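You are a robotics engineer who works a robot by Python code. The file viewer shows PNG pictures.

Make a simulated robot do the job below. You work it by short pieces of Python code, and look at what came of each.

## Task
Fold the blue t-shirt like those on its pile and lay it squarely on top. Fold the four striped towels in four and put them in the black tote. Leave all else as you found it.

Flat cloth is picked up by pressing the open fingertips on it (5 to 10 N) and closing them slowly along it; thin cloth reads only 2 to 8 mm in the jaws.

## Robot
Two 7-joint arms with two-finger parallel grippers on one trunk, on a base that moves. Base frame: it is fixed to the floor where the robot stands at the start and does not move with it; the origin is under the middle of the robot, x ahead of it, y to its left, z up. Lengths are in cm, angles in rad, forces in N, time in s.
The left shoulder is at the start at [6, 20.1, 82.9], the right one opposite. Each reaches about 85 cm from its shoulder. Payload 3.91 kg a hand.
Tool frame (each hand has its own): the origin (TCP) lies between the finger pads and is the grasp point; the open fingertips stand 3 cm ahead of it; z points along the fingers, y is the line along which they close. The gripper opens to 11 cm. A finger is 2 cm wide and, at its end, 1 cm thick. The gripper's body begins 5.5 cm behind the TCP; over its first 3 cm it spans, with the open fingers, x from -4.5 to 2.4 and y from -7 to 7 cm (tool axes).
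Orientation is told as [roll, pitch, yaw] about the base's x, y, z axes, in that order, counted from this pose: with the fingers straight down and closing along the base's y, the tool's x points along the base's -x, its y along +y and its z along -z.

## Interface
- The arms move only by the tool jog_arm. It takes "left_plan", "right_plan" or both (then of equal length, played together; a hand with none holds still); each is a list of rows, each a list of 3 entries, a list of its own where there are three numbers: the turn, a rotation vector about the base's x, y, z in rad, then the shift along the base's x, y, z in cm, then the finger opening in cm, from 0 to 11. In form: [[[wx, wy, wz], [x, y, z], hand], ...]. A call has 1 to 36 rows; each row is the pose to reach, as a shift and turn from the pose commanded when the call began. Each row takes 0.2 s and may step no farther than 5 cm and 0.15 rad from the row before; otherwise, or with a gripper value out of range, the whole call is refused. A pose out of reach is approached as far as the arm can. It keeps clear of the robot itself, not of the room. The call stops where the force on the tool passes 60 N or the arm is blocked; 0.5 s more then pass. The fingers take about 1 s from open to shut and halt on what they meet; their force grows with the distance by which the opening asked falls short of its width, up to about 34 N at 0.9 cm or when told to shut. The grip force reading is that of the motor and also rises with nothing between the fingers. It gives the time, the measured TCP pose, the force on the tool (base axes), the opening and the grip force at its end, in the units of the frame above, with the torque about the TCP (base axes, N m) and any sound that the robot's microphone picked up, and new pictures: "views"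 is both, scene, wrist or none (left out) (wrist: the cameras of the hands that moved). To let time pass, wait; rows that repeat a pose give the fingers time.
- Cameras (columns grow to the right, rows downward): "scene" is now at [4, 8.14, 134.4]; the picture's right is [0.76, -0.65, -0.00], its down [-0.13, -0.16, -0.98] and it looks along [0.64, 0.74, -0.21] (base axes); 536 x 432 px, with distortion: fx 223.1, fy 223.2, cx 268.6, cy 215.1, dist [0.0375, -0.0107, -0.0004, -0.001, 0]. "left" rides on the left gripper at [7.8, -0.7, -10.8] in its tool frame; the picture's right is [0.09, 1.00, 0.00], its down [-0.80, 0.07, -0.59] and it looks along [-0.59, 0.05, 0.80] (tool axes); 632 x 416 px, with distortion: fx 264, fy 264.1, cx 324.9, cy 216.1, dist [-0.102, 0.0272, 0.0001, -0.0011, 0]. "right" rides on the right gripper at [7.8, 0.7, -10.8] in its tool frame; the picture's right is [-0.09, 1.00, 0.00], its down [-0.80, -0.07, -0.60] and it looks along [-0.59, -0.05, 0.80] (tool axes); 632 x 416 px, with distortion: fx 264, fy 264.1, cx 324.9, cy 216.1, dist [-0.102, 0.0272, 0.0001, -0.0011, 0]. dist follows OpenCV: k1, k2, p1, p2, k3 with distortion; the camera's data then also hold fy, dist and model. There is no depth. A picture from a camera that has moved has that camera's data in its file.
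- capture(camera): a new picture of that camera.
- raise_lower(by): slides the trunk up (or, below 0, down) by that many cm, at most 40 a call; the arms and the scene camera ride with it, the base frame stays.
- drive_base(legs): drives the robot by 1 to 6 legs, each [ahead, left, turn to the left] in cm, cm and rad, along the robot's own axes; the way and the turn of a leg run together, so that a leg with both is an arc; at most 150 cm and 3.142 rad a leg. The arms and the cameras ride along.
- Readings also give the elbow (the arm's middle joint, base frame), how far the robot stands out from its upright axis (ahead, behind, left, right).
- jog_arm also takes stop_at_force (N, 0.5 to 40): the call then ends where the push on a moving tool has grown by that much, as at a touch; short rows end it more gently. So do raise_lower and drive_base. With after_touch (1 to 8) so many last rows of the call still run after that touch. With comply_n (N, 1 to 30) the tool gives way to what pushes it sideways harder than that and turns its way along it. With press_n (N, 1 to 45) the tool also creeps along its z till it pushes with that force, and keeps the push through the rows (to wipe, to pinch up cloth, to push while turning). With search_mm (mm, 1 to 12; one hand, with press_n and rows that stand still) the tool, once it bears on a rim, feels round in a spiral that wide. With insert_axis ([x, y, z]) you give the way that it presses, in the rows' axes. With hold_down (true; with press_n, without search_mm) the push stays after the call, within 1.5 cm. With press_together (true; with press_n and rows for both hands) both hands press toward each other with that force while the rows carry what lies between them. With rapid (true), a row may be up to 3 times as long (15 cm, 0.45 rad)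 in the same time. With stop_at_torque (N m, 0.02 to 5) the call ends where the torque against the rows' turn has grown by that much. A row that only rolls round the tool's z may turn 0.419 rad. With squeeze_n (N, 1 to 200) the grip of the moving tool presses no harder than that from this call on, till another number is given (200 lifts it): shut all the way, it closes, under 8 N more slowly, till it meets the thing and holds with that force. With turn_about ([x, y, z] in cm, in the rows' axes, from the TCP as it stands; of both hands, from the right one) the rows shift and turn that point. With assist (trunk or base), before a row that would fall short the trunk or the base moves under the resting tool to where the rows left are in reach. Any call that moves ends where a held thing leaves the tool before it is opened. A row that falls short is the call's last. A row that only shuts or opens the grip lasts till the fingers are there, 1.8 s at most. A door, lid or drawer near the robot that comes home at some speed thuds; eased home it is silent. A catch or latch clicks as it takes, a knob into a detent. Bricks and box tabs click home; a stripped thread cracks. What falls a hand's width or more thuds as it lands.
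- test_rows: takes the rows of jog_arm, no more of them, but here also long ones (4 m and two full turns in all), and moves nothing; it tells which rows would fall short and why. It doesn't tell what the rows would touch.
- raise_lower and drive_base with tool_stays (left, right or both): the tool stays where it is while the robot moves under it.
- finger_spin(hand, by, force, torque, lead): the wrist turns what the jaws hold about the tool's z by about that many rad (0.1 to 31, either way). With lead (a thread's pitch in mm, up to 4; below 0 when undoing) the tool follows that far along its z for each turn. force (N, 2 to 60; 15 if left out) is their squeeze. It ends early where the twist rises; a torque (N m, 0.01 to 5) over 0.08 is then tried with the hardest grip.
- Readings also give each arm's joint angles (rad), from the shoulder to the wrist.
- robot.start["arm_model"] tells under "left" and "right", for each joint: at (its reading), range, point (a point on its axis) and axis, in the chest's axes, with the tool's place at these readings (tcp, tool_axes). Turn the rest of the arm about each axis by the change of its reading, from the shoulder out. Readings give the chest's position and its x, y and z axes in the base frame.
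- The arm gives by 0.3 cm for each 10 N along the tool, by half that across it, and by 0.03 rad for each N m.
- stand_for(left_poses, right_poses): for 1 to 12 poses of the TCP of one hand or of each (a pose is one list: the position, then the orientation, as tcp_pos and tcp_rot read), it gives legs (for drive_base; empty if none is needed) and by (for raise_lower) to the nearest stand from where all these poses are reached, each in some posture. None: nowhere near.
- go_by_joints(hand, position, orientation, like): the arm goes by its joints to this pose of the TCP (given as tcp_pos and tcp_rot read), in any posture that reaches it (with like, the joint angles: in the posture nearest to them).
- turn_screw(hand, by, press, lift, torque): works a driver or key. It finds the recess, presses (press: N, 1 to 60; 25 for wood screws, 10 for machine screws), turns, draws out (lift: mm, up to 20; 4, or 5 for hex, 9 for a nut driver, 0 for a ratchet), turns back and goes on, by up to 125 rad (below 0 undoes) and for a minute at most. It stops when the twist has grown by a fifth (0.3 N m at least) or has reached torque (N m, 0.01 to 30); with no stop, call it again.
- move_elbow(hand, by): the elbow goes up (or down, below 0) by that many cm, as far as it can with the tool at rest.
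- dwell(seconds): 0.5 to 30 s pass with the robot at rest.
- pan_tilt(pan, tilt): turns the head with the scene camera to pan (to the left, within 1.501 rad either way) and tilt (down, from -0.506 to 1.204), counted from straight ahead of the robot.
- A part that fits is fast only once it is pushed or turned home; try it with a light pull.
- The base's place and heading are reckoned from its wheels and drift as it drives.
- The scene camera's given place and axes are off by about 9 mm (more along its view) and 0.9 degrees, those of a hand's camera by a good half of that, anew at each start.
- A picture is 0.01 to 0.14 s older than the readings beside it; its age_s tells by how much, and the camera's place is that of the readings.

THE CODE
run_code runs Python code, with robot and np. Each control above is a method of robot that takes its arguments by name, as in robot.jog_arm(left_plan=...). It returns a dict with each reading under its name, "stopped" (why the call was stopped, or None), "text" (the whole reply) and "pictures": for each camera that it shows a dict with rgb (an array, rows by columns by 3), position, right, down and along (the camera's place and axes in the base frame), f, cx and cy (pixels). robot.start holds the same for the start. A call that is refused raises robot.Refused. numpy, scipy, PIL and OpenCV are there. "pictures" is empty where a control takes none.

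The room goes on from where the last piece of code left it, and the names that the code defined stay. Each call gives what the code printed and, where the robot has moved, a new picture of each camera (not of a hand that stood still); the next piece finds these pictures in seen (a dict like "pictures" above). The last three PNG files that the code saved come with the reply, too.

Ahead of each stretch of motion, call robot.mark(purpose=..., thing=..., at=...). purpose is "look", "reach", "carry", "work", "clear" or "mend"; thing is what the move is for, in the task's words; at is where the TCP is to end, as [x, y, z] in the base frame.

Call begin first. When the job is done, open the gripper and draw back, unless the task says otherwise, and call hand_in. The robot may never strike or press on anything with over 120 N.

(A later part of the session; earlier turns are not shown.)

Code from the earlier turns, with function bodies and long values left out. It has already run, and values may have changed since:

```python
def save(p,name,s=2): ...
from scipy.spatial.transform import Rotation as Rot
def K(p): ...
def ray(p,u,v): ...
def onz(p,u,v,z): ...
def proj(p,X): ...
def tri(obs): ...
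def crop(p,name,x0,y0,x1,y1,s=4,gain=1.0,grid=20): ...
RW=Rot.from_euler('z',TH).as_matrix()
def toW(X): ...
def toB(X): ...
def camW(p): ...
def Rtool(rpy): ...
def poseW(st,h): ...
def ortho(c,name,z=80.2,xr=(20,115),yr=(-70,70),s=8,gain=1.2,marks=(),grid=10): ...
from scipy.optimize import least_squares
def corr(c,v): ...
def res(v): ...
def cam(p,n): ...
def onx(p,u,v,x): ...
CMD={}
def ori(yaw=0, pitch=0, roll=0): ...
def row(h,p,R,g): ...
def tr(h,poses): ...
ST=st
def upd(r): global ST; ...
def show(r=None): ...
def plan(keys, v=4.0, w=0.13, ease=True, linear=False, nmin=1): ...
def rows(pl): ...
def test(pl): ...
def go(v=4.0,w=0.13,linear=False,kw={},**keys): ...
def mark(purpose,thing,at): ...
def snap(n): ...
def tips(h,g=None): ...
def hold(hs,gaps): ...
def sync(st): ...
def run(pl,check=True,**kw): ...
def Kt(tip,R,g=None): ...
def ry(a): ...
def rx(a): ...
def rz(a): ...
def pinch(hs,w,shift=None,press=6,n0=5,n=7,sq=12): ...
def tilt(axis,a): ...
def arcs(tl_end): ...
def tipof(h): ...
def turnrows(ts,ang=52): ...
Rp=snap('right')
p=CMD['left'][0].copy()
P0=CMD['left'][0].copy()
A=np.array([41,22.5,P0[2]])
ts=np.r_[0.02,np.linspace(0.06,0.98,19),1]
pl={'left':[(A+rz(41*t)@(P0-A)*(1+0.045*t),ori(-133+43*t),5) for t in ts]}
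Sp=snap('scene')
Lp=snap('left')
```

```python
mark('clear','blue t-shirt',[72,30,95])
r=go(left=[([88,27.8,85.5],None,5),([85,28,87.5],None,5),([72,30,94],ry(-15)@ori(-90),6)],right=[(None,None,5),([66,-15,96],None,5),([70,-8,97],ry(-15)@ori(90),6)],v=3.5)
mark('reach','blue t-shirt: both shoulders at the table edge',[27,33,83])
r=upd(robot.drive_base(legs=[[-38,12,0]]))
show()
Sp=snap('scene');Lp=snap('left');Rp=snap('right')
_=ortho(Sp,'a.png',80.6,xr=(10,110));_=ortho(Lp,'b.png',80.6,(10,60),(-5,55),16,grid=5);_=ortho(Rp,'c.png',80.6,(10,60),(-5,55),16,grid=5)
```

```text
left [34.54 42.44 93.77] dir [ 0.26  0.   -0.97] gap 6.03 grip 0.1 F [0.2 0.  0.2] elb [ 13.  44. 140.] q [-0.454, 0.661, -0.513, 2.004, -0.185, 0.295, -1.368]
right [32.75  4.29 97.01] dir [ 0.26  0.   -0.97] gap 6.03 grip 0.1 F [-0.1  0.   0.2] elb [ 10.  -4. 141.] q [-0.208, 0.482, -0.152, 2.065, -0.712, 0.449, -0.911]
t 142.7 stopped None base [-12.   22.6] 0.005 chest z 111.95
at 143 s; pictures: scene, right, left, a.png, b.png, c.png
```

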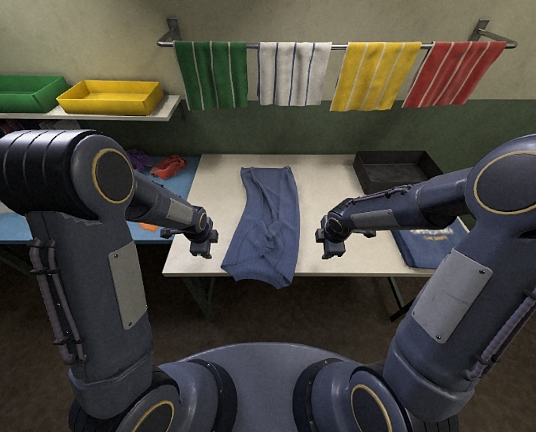

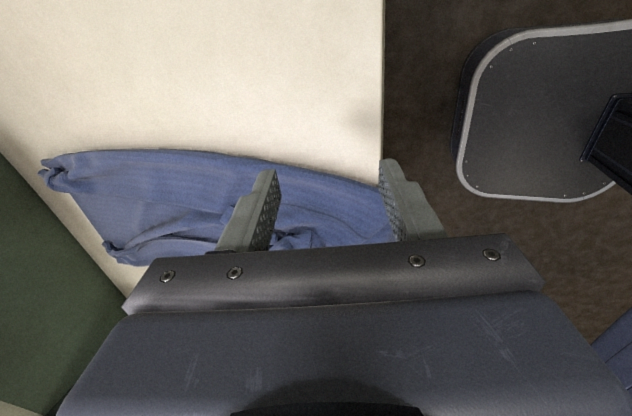

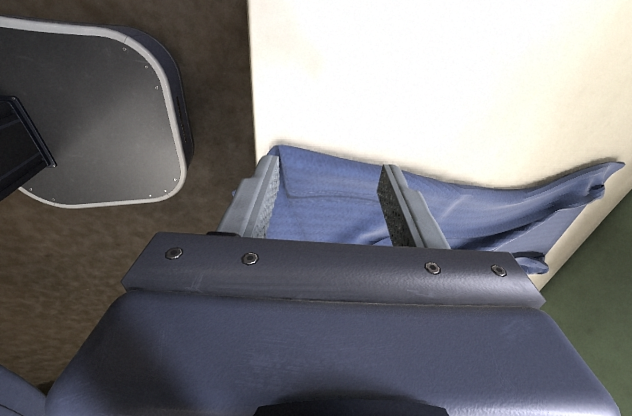

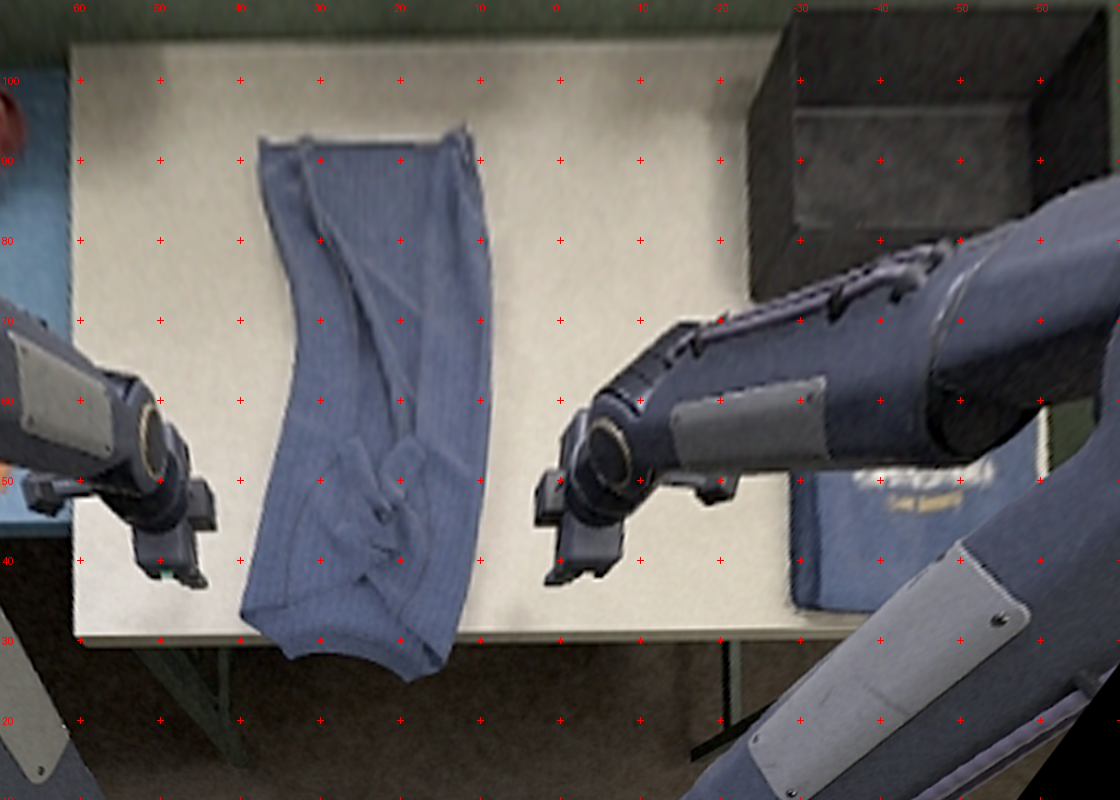

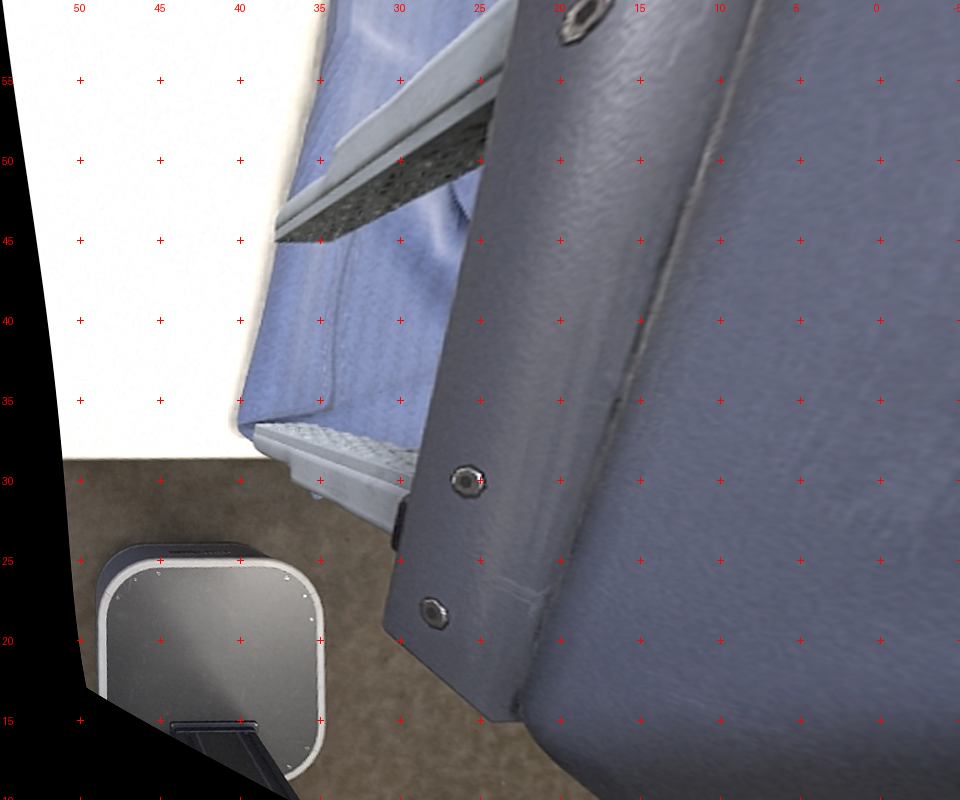

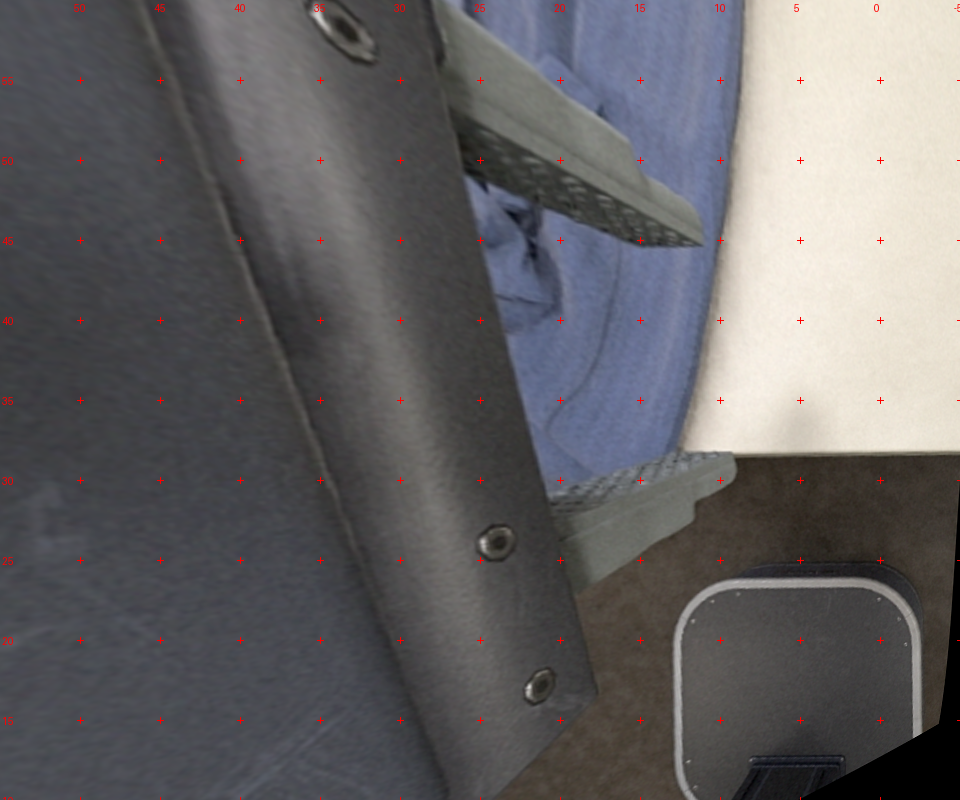

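```python
def oh(h,tl,az=0): return rz(az)@ry(-tl)@ori(-90 if h=='left' else 90)
r=upd(robot.drive_base(legs=[[-11,0,0]]))
show()
r=go(right=[Kt([21,12,86],oh('right',50,-6),7),Kt([22.5,17.3,81.5],oh('right',68,-12),7)],left=[Kt([20,41,86],oh('left',50),7),Kt([18,39,82.5],oh('left',68,0),7)],v=3.5,w=0.13)
show()
Sp=snap('scene');Lp=snap('left');Rp=snap('right')
crop(Lp,'a.png',160,40,560,260,3,1.4);crop(Rp,'b.png',100,40,500,260,3,1.4);crop(Sp,'c.png',190,200,340,300,7,1.3)
```

```text
left [24.09 42.37 93.64] dir [ 0.26  0.01 -0.97] gap 6.03 grip 0.1 F [0.1 0.1 0. ] elb [  2.  44. 140.] q [-0.45, 0.665, -0.511, 1.998, -0.185, 0.297, -1.37]
right [22.31  4.25 96.88] dir [ 0.26  0.   -0.97] gap 6.03 grip 0.0 F [-0.1  0.4  0.3] elb [ -1.  -4. 141.] q [-0.206, 0.485, -0.152, 2.061, -0.71, 0.449, -0.915]
t 143.9 stopped None base [-22.5  23.1] 0.003 chest z 111.94
NOT RUN: left hand would fall short: row 6 (row 6: the arm would meet the other arm; short by 1.0 cm and 0.07 rad; the last pose is in reach with the trunk moved by -10.0 cm; with assist the robot looks for a place from which the rows are in reach)
Traceback (most recent call last):
  File "code47", line 5, in <module>
    r=go(right=[Kt([21,12,86],oh('right',50,-6),7),Kt([22.5,17.3,81.5],oh('right',68,-12),7)],left=[Kt([20,41,86],oh('left',50),7),Kt([18,39,82.5],oh('left',68,0),7)],v=3.5,w=0.13)
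  File "code12", line 51, in go
    def go(v=4.0,w=0.13,linear=False,kw={},**keys): return run(plan(keys,v,w,linear=linear),**kw)
                                                           ~~~^^^^^^^^^^^^^^^^^^^^^^^^^^^^^^^^^^^
  File "code15", line 10, in run
    if 'every row is in reach' not in t: print('NOT RUN:',t); raise RuntimeError(t)
                                                              ^^^^^^^^^^^^^^^^^^^^^
RuntimeError: left hand would fall short: row 6 (row 6: the arm would meet the other arm; short by 1.0 cm and 0.07 rad; the last pose is in reach with the trunk moved by -10.0 cm; with assist the robot looks for a place from which the rows are in reach)
at 144 s; pictures: scene, right, left
```

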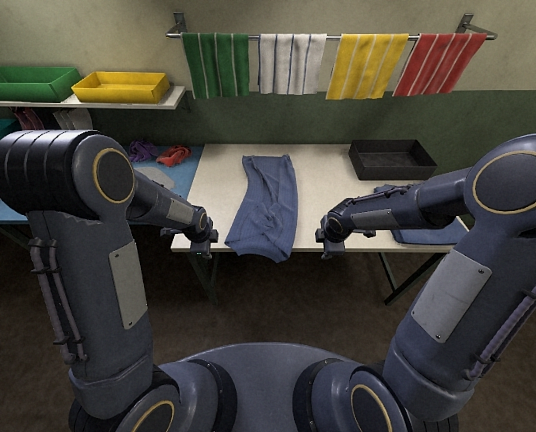

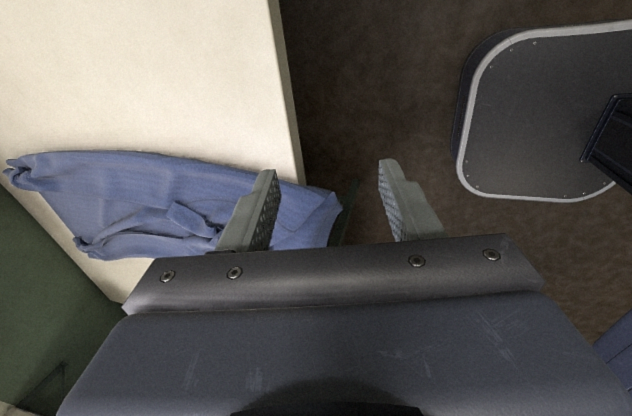

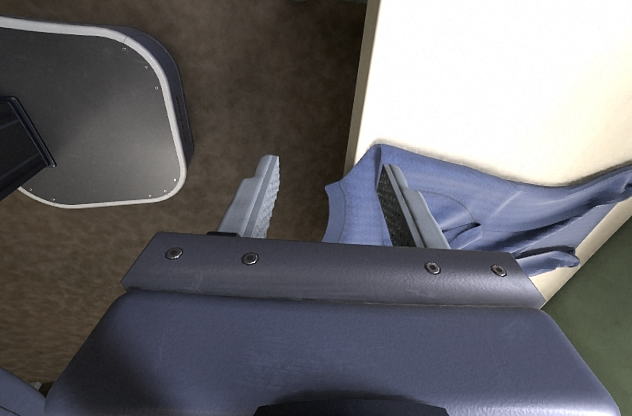

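```python
Sp=snap('scene');Lp=snap('left');Rp=snap('right')
crop(Rp,'a.png',270,160,390,260,8,1.4);crop(Sp,'b.png',210,200,310,275,10,1.3)
print('rcorner',tri([(Rp,335,192),(Sp,291,256.5)]),'rcollar',tri([(Rp,344,208),(Sp,278.5,262.5)]))
print('lcorner',tri([(Lp,380,144),(Sp,224,243)]),'lcollar',tri([(Lp,324,186),(Sp,238,255)]))
print('edge',onz(Rp,275,0,80),onz(Rp,300,180,80),onz(Lp,380,0,80),onz(Lp,355,165,80))
for tl,azr,azl in((68,0,-10),(68,10,-15),(60,0,-10),(55,0,-5),(55,-10,0)):
    print(tl,azr,azl,test(plan(dict(right=[Kt([21,10,86],oh('right',45,azr),7),Kt([22.5,16,81.5],oh('right',tl,azr),7),Kt([30,15.5,80.3],oh('right',tl,azr),7)],left=[Kt([20,43,86],oh('left',45,azl),7),Kt([18,41,82.5],oh('left',tl,azl),7),Kt([22,39,81.5],oh('left',tl,azl),7)]),3.5,.13))[:170])
```

```text
rcorner (array([26.55806218, 13.60389429, 80.92710527]), [0.157157596698314, 0.15715759669830698]) rcollar (array([26.16816575, 18.31233096, 77.33355738]), [0.08000509639099851, 0.08000509639099515])
lcorner (array([33.30664484, 40.14715604, 80.29166756]), [0.2874261178385392, 0.28742611783852884]) lcollar (array([28.51886431, 34.26438532, 78.62710178]), [0.010962358503224214, 0.010962358503220916])
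edge [30.94526331 -6.10110556 80.        ] [31.1735189  12.65896455 80.        ] [31.1014577  52.19964033 80.        ] [31.34103443 37.53479343 80.        ]
68 0 -10 left hand would fall short: row 7 (row 7: the arm would meet the other arm; short by 1.1 cm and 0.07 rad; another posture of the arm reaches the last pose; with assist th
68 10 -15 left hand would fall short: row 8, 9, 10, 11 (row 8: the arm would meet the robot's body; short by 1.5 cm and 0.105 rad; another posture of the arm reaches the last pose;
60 0 -10 every row is in reach
55 0 -5 every row is in reach
55 -10 0 every row is in reach
at 144 s; pictures: scene, a.png, b.png
```

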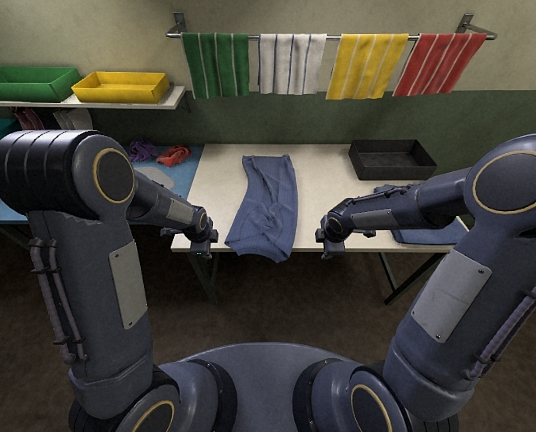

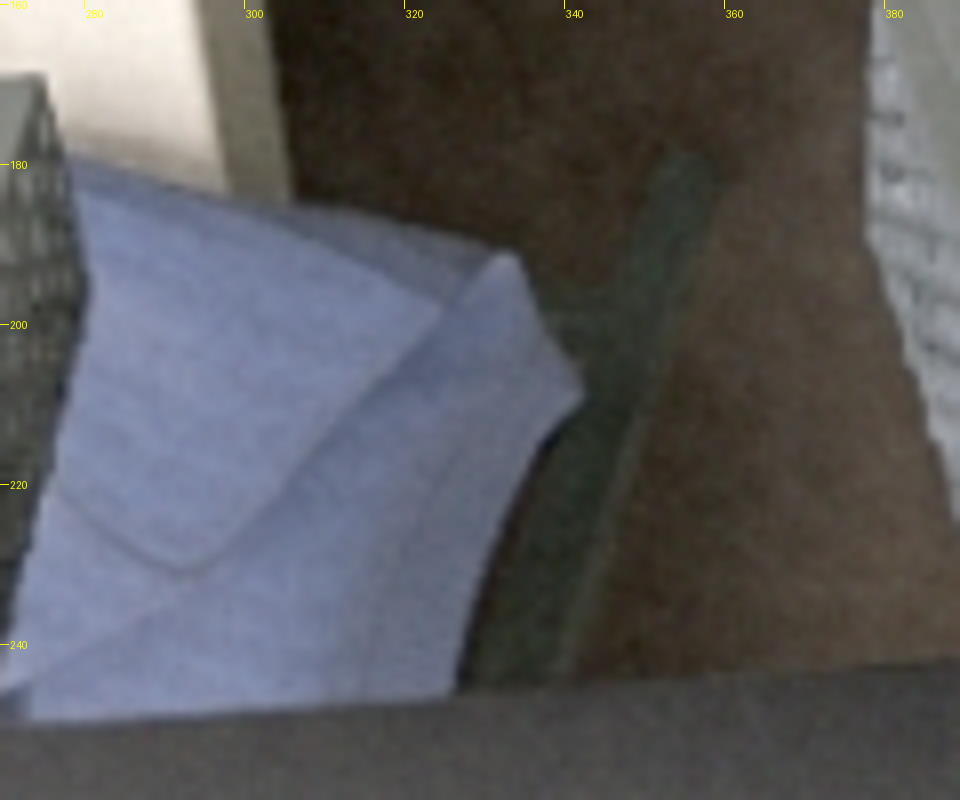

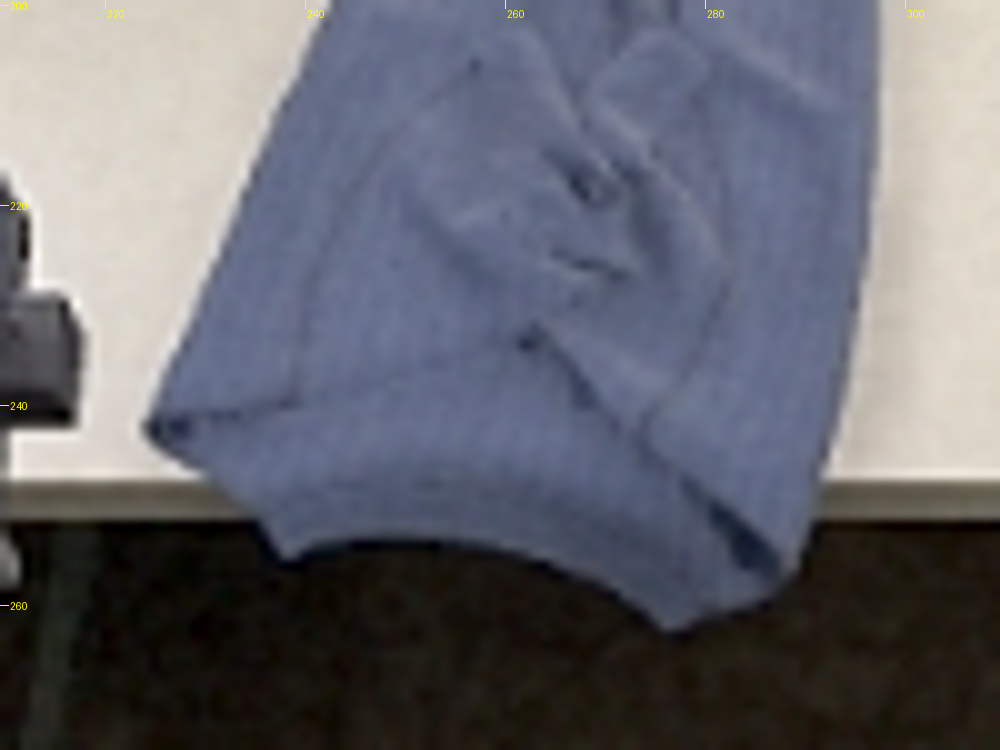

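```python
mark('reach','blue t-shirt: right shoulder',[27.5,15,81.8])
r=go(right=[Kt([21,11.5,85],oh('right',45,-5),8),Kt([22.5,15.6,80.6],oh('right',57,-8),8),Kt([30.0,14.6,80.2],oh('right',57,-8),8)],left=[Kt([20,43,86],oh('left',42,-2),8),Kt([17,42,83],oh('left',54,-2),8),Kt([17,41,82],oh('left',55,-2),8)],v=3.2,w=0.13)
show()
Sp=snap('scene');Rp=snap('right')
crop(Rp,'b.png',180,60,500,260,4,1.4);crop(Sp,'c.png',190,200,340,300,7,1.3)
```

```text
STOPPED stopped in row 8 (left hand): the arm was blocked (arm near the robot's body); the commanded pose is now the measured one
left [15.7  42.71 86.4 ] dir [ 0.74 -0.03 -0.67] gap 8.03 grip 0.1 F [ 0.5 -0.1  0. ] elb [ 11.  56. 127.] q [0.237, 1.002, 0.009, 2.498, 0.028, -1.234, -2.026]
right [19.09 14.38 84.2 ] dir [ 0.78 -0.09 -0.62] gap 8.03 grip 0.0 F [ 0.5 -0.3  0.5] elb [ -5.  33. 122.] q [-1.22, 1.597, -0.719, 2.257, 0.408, -0.726, -0.703]
t 147.7 stopped stopped in row 8 (left hand): the arm was blocked (arm near the robot's body); the commanded pose is now the measured one base [-22.6  23.1] 0.003 chest z 111.91
at 148 s; pictures: scene, right, left, b.png, c.png
```

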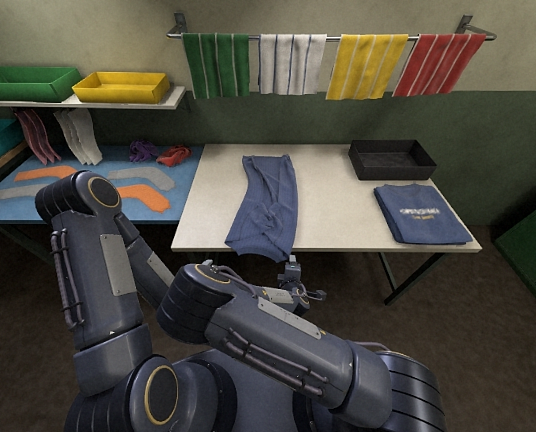

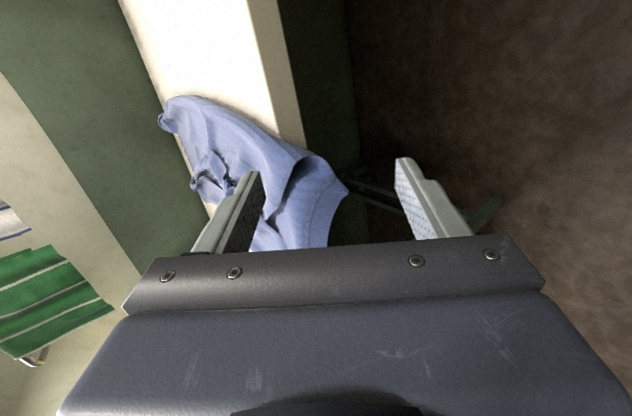

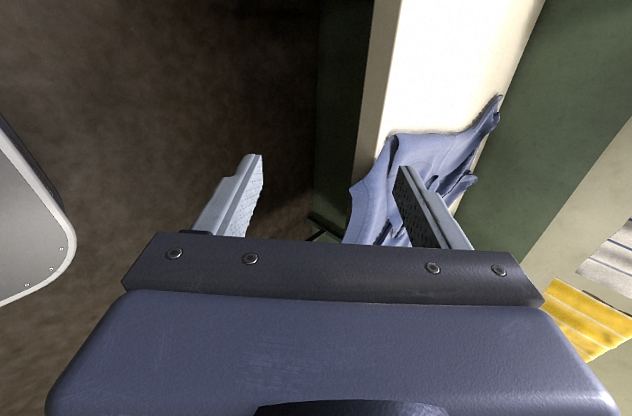

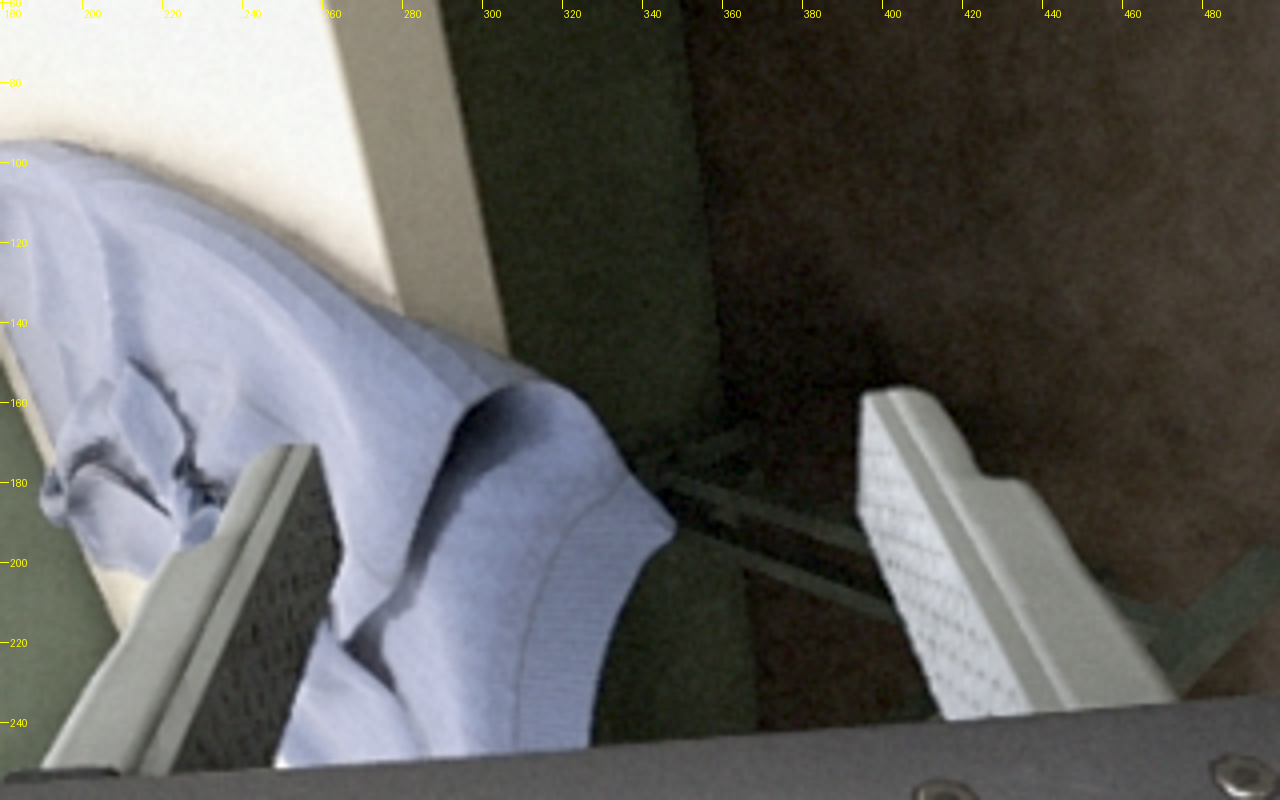

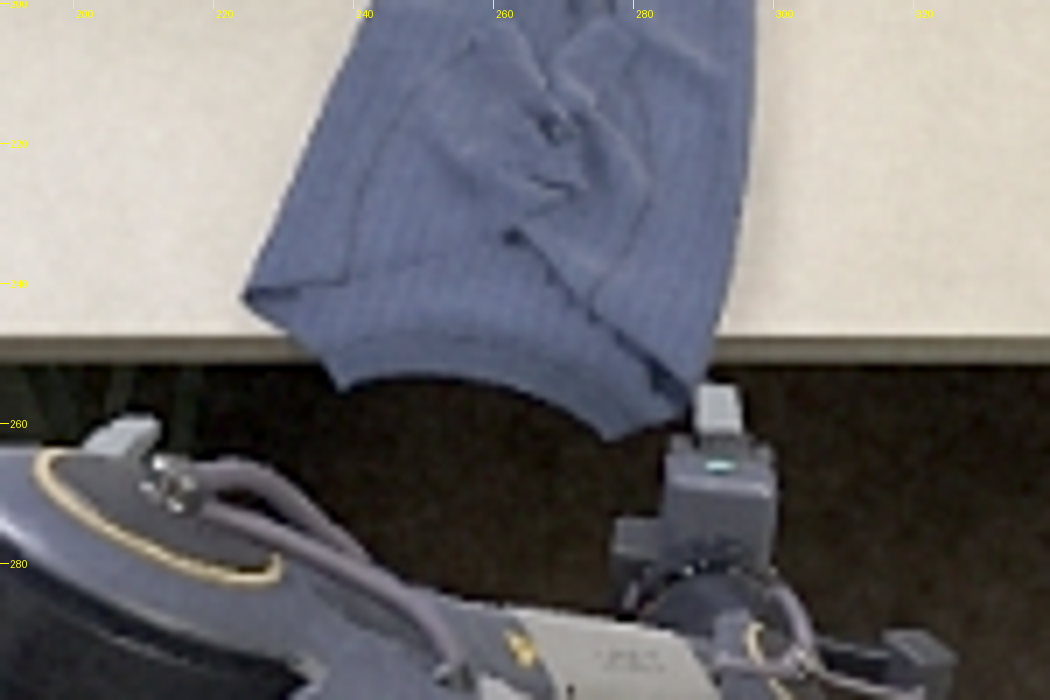

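```python
AM=robot.start['arm_model']
def fk(h,q):
    m=AM[h];R=np.eye(3);t=np.zeros(3);pts=[]
    for i in range(7):
        a=np.array(m['axis'][i]);p=np.array(m['point'][i]);pts.append(R@p+t)
        Ri=Rot.from_rotvec(a/np.linalg.norm(a)*(q[i]-m['at'][i])).as_matrix()
        t=R@(p-Ri@p)+t;R=R@Ri
    return R@np.array(m['tcp'])+t,R@np.array(m['tool_axes']).T,pts
def chestW(st=None):
    st=st or ST;return toW(st['chest position']),RW.T@np.array(st['chest axes']).T
def fkW(h,q,ch=None):
    c,A=ch or chestW();p,R,pts=fk(h,q);return c+A@p,A@R,[c+A@x for x in pts]
for h in('left','right'):
    p,R,pts=fkW(h,ST[h+'_joint angles']);print(h,p.round(1),CMD[h][0].round(1),pts[3].round(1),np.degrees(Rot.from_matrix(R@CMD[h][1].T).magnitude()))
def ik(h,p,R,sw,q0=None,ch=None):
    # sw: elbow swivel outward from straight up, degrees
    rg=np.array(AM[h]['range']);sg=1 if h=='left' else -1
    def swiv(pts):
        u=pts[5]-pts[1];u/=np.linalg.norm(u);e=pts[3]-pts[1];e-=u*(e@u)
        up=np.array([0,0,1.])-u*u[2];up/=np.linalg.norm(up);side=np.cross(up,u)*sg
        return np.degrees(np.arctan2(e@side,e@up))
    def f(q):
        P,RR,pts=fkW(h,q,ch);return np.r_[P-p,30*Rot.from_matrix(RR@R.T).as_rotvec(),0.2*(swiv(pts)-sw)]
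    q0=np.clip(np.array(ST[h+'_joint angles'] if q0 is None else q0,float),rg[:,0]+1e-3,rg[:,1]-1e-3)
    s=least_squares(f,q0,bounds=(rg[:,0],rg[:,1]));return s.x,s.cost
c,A=chestW();ch=(c+[-10,0,0],A)
p,R,_=Kt([20,15.8,81],oh('right',57,-8))
for sw in(-40,-20,0,20,40,60):
    q,cst=ik('right',p,R,sw,ch=ch);print(sw,q.round(2),round(cst,3),fkW('right',q,ch)[2][3].round(0))
```

```text
left [15.6 42.6 86.5] [15.7 42.7 86.4] [ 11.   55.9 126.7] 0.06510088488292476
right [19.  14.4 84.2] [19.1 14.4 84.2] [ -5.   33.1 122. ] 0.03550715332082917
-40 [-1.09  1.65 -0.77  1.97  0.54 -0.64 -0.89] 0.0 [-11.  32. 120.]
-20 [-0.87  1.48 -0.56  1.97  0.65 -0.81 -1.27] 0.0 [ -5.  26. 124.]
0 [-0.61  1.36 -0.31  1.97  0.67 -1.   -1.57] 0.0 [  1.  19. 125.]
20 [-0.33  1.32 -0.03  1.97  0.62 -1.18 -1.84] 0.0 [  4.  10. 124.]
40 [-0.05  1.35  0.25  1.97  0.52 -1.34 -2.11] 0.0 [  6.   2. 120.]
60 [ 0.22  1.45  0.5   1.97  0.39 -1.47 -2.38] 0.0 [  6.  -5. 113.]
at 148 s; pictures: none, as the robot has not moved
```

```python
def toBpose(p,R):
    RB=RW@R@np.diag([-1.,1,-1]);return [float(x) for x in toB(p)],[float(x) for x in Rot.from_matrix(RB).as_euler('xyz')]
def jpath(h,q1,n=9):
    q0=np.array(ST[h+'_joint angles']);return np.array([fkW(h,q0+(q1-q0)*t)[0] for t in np.linspace(0,1,n)])
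def goj(h,p,R,sw,q0=None):
    q,c=ik(h,p,R,sw,q0);assert c<0.05,c
    a,b=toBpose(p,R);return upd(robot.go_by_joints(hand=h,position=a,orientation=b,like=[float(x) for x in q]))
mark('reach','blue t-shirt: right shoulder',[27.5,15,81.8])
r=upd(robot.drive_base(legs=[[-10,0,0]]))
p,R,_=Kt([20,15.6,81],oh('right',57,-8));q,c=ik('right',p,R,25);P=jpath('right',q);print(P.round(1))
assert P[:,0].max()<21
r=goj('right',p,R,25);show()
```

```text
[[ 9.3 14.2 84.2]
 [ 9.  15.1 81.9]
 [ 8.9 16.1 80.3]
 [ 9.2 17.  79.4]
 [10.1 17.8 79.1]
 [11.4 18.3 79.3]
 [13.1 18.2 80. ]
 [15.2 17.5 81.2]
 [17.5 16.  82.6]]
left [ 5.83 42.67 86.42] dir [ 0.74 -0.03 -0.67] gap 8.03 grip 0.0 F [ 0.4 -0.4  0.3] elb [  1.  56. 127.] q [0.237, 0.998, 0.009, 2.499, 0.028, -1.232, -2.028]
right [17.47 15.98 82.63] dir [ 0.83 -0.11 -0.55] gap 8.03 grip 0.0 F [ 0.3 -0.1  0.6] elb [  5.   8. 123.] q [-0.246, 1.311, 0.049, 1.983, 0.586, -1.23, -1.913]
t 151.4 stopped None base [-32.6  22.9] 0.005 chest z 111.87
at 151 s; pictures: scene, right, left
```

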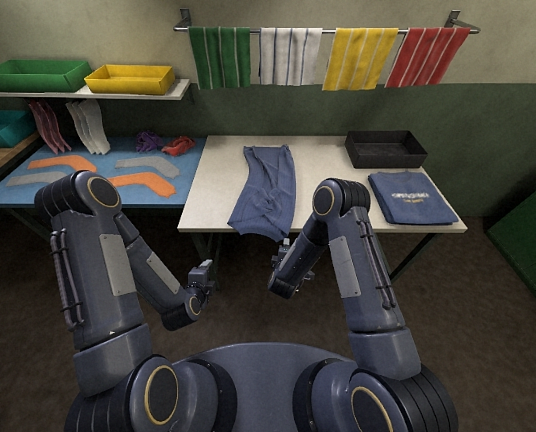

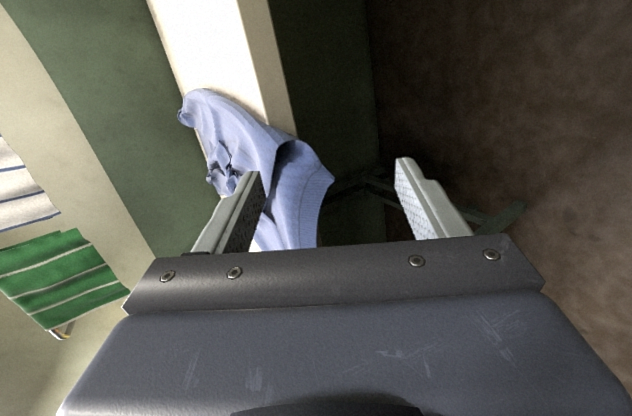

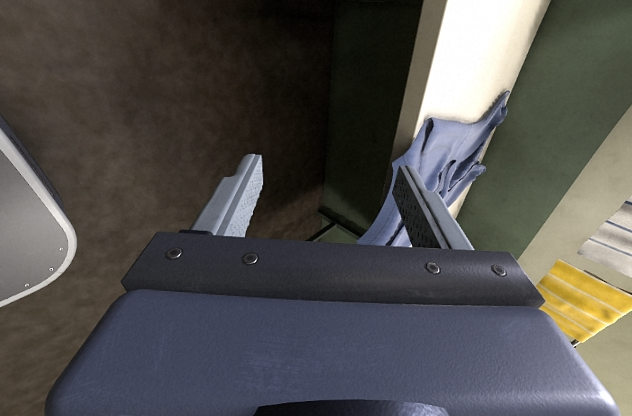

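```python
Rq=snap('right')
print('edge',onz(Rq,238,0,80),onz(Rq,264,115,80))
r=go(right=[Kt([24,15.3,80.4],oh('right',60,-8),8),Kt([29.8,14.6,80.1],oh('right',60,-8),8)],left=[Kt([14,41,83],oh('left',54,-2),8),Kt([18,39,81.5],oh('left',60,0),8)],v=2.6,w=0.13)
show()
Sp=snap('scene');Rp=snap('right')
crop(Rp,'b.png',180,60,500,260,4,1.4);crop(Sp,'c.png',190,180,340,280,7,1.3)
```

```text
edge [31.07761066  3.64864787 80.        ] [31.82339629 12.57505782 80.        ]
left [15.38 38.93 83.02] dir [ 0.87  0.   -0.5 ] gap 8.03 grip 0.0 F [ 0.  -0.2  0.3] elb [  5.  52. 121.] q [0.166, 1.232, 0.07, 2.161, 0.077, -1.339, -2.025]
right [27.29 14.96 81.59] dir [ 0.86 -0.13 -0.5 ] gap 8.03 grip 0.0 F [ 0.  -0.2  0.6] elb [  6.   6. 121.] q [-0.192, 1.354, -0.009, 1.672, 0.548, -1.031, -2.012]
t 153.2 stopped None base [-32.6  22.9] 0.005 chest z 111.91
at 153 s; pictures: scene, right, left, b.png, c.png
```

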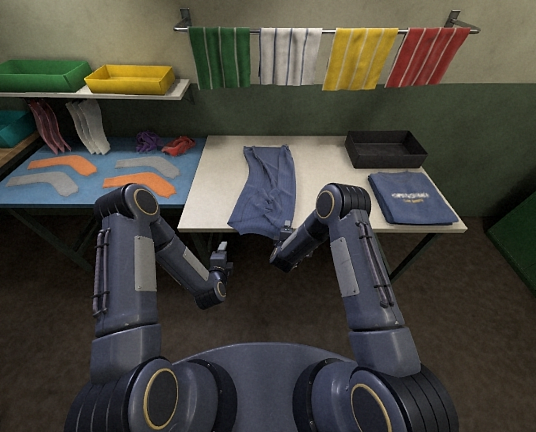

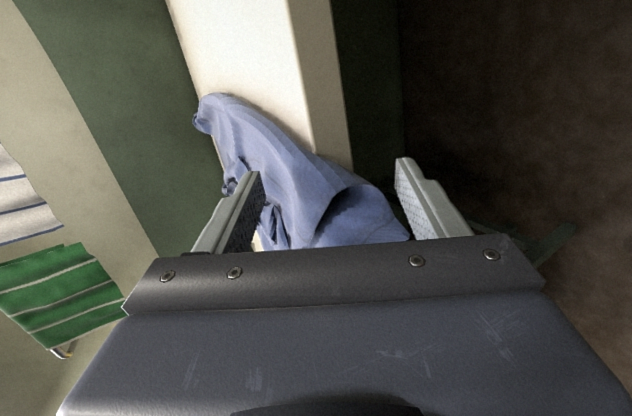

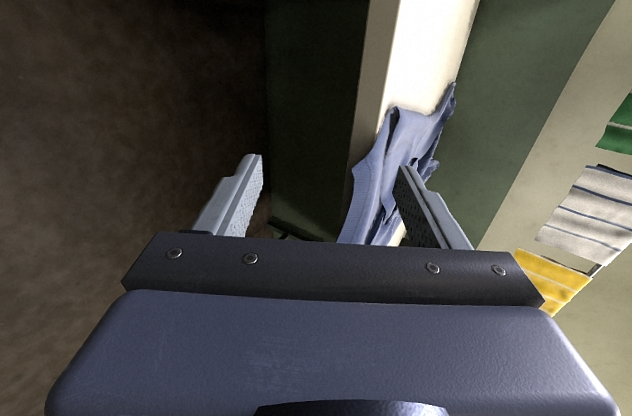

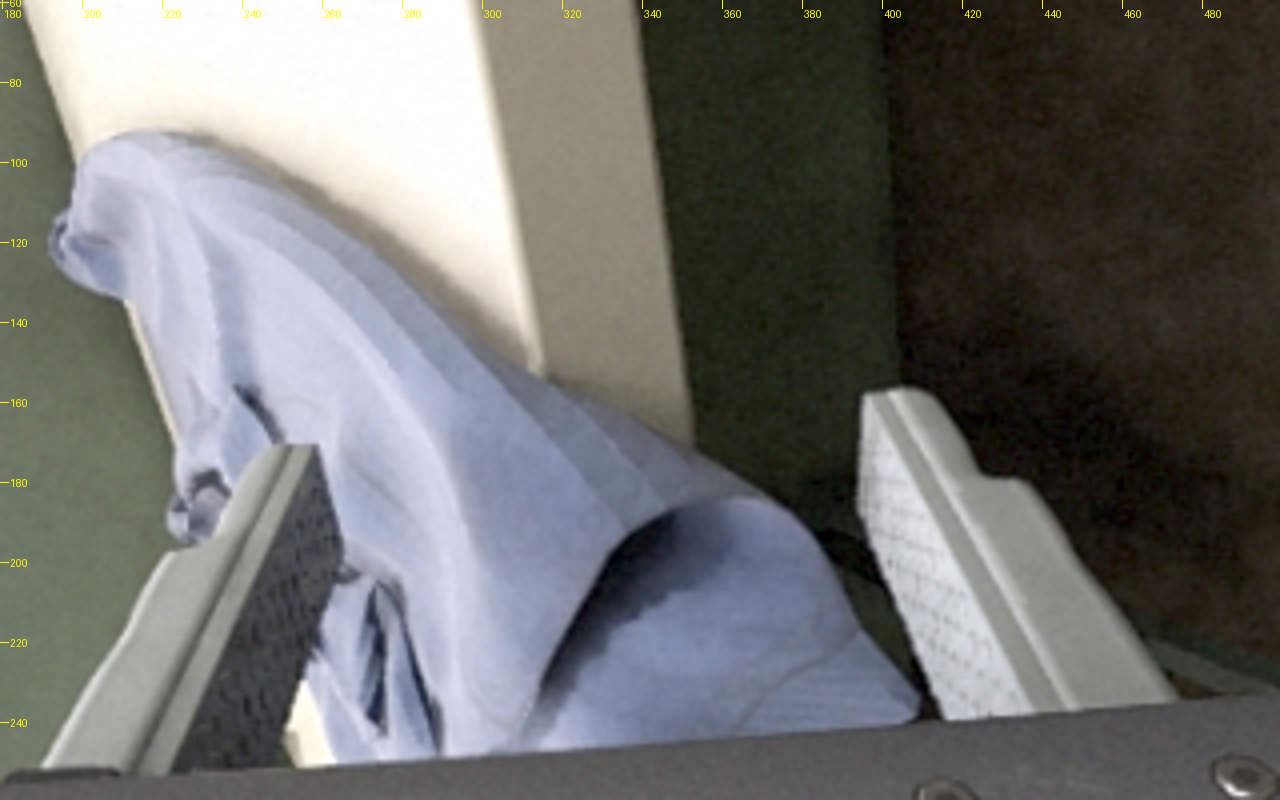

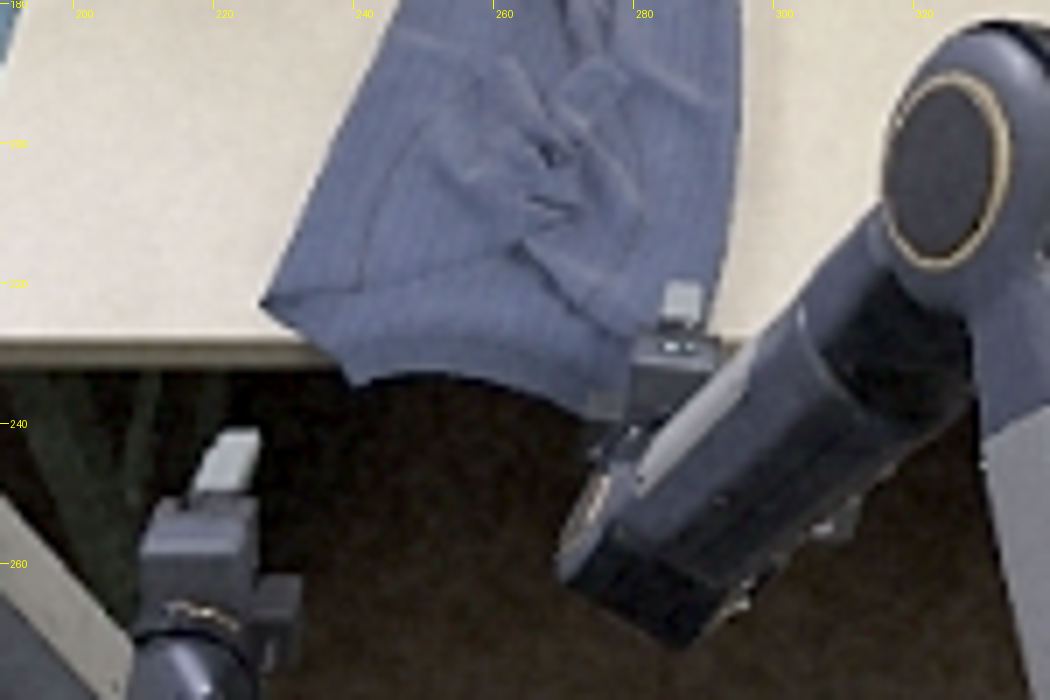

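```python
crop(Rq,'a.png',220,80,380,240,6,1.4)
print('edge',onz(Rp,299,60,80),onz(Rp,313,145,80),'tri',tri([(Rq,265,122),(Rp,315,153)]))
print('corner',tri([(Rq,299,139),(Rp,362,184)]),'flap',tri([(Rq,279,150),(Rp,332,197)]),'collar',tri([(Rq,335,179),(Rp,409,236)]))
print([np.round(t,1) for t in tips('right',0)][::4])
```

```text
edge [31.27704552  8.01100086 80.        ] [31.48538324 12.82554863 80.        ] tri (array([30.00611801, 12.93993765, 80.65124222]), [0.02844663130295513, 0.028446631302950633])
corner (array([28.20850546, 14.88820827, 78.75254937]), [0.11617073303236912, 0.11617073303234285]) flap (array([29.03763295, 15.44390486, 80.44027648]), [0.0510430503031123, 0.05104305030312869]) collar (array([27.00576271, 19.10961422, 76.40401414]), [0.004602872159108926, 0.004602872159116595])
[array([30. , 15.6, 80.1]), array([29.7, 13.6, 80.1])]
at 153 s; pictures: a.png
```

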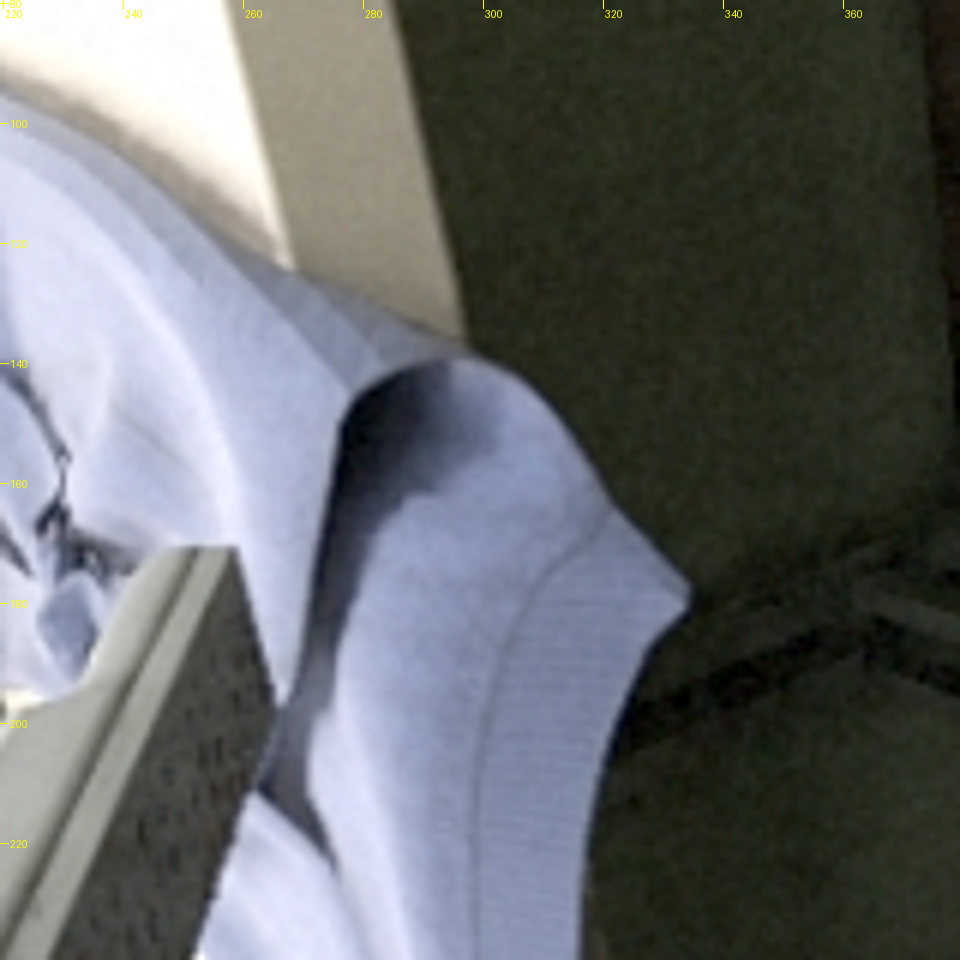

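```python
r=go(right=[Kt([31.3,14.4,81.3],oh('right',62,-8),6.5),Kt([31.5,14.4,81.5],oh('right',62,-8),3)],v=1.5)
r=run(hold(['right'],[0]),check=False,squeeze_n=16)
show()
Rp=snap('right');crop(Rp,'b.png',220,80,440,260,5,1.4)
mark('work','blue t-shirt: draw the shoulders over the edge',[22.5,9,83])
r=go(right=[Kt([25.3,8.5,81.3],oh('right',64,0),0)],v=1.5)
show()
Sp=snap('scene');Lp=snap('left');crop(Sp,'c.png',190,130,340,280,7,1.3);crop(Lp,'a.png',200,60,520,260,4,1.4)
```

```text
left [15.45 38.98 83.02] dir [ 0.87  0.   -0.5 ] gap 8.03 grip 0.0 F [0.2 0.  0.2] elb [  5.  52. 121.] q [0.168, 1.234, 0.068, 2.159, 0.075, -1.337, -2.025]
right [28.88 14.79 82.91] dir [ 0.87 -0.12 -0.47] gap 0.43 grip 27.0 F [ 0.1 -0.3  0.6] elb [  6.   6. 121.] q [-0.187, 1.337, -0.01, 1.646, 0.529, -1.019, -2.026]
t 159.4 stopped None base [-32.6  22.9] 0.005 chest z 111.96
left [15.45 38.96 83.03] dir [ 0.87  0.01 -0.5 ] gap 8.03 grip 0.1 F [ 0.  -0.2  0.2] elb [  5.  52. 121.] q [0.166, 1.232, 0.068, 2.159, 0.075, -1.335, -2.025]
right [22.58  8.49 82.67] dir [ 0.9   0.   -0.44] gap 0.46 grip 18.1 F [ 0.7 -0.2  0.7] elb [  6.   1. 122.] q [-0.04, 1.267, -0.103, 1.937, 0.131, -1.197, -1.834]
t 161.6 stopped None base [-32.6  22.9] 0.005 chest z 111.92
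at 162 s; pictures: scene, right, b.png, c.png, a.png
```

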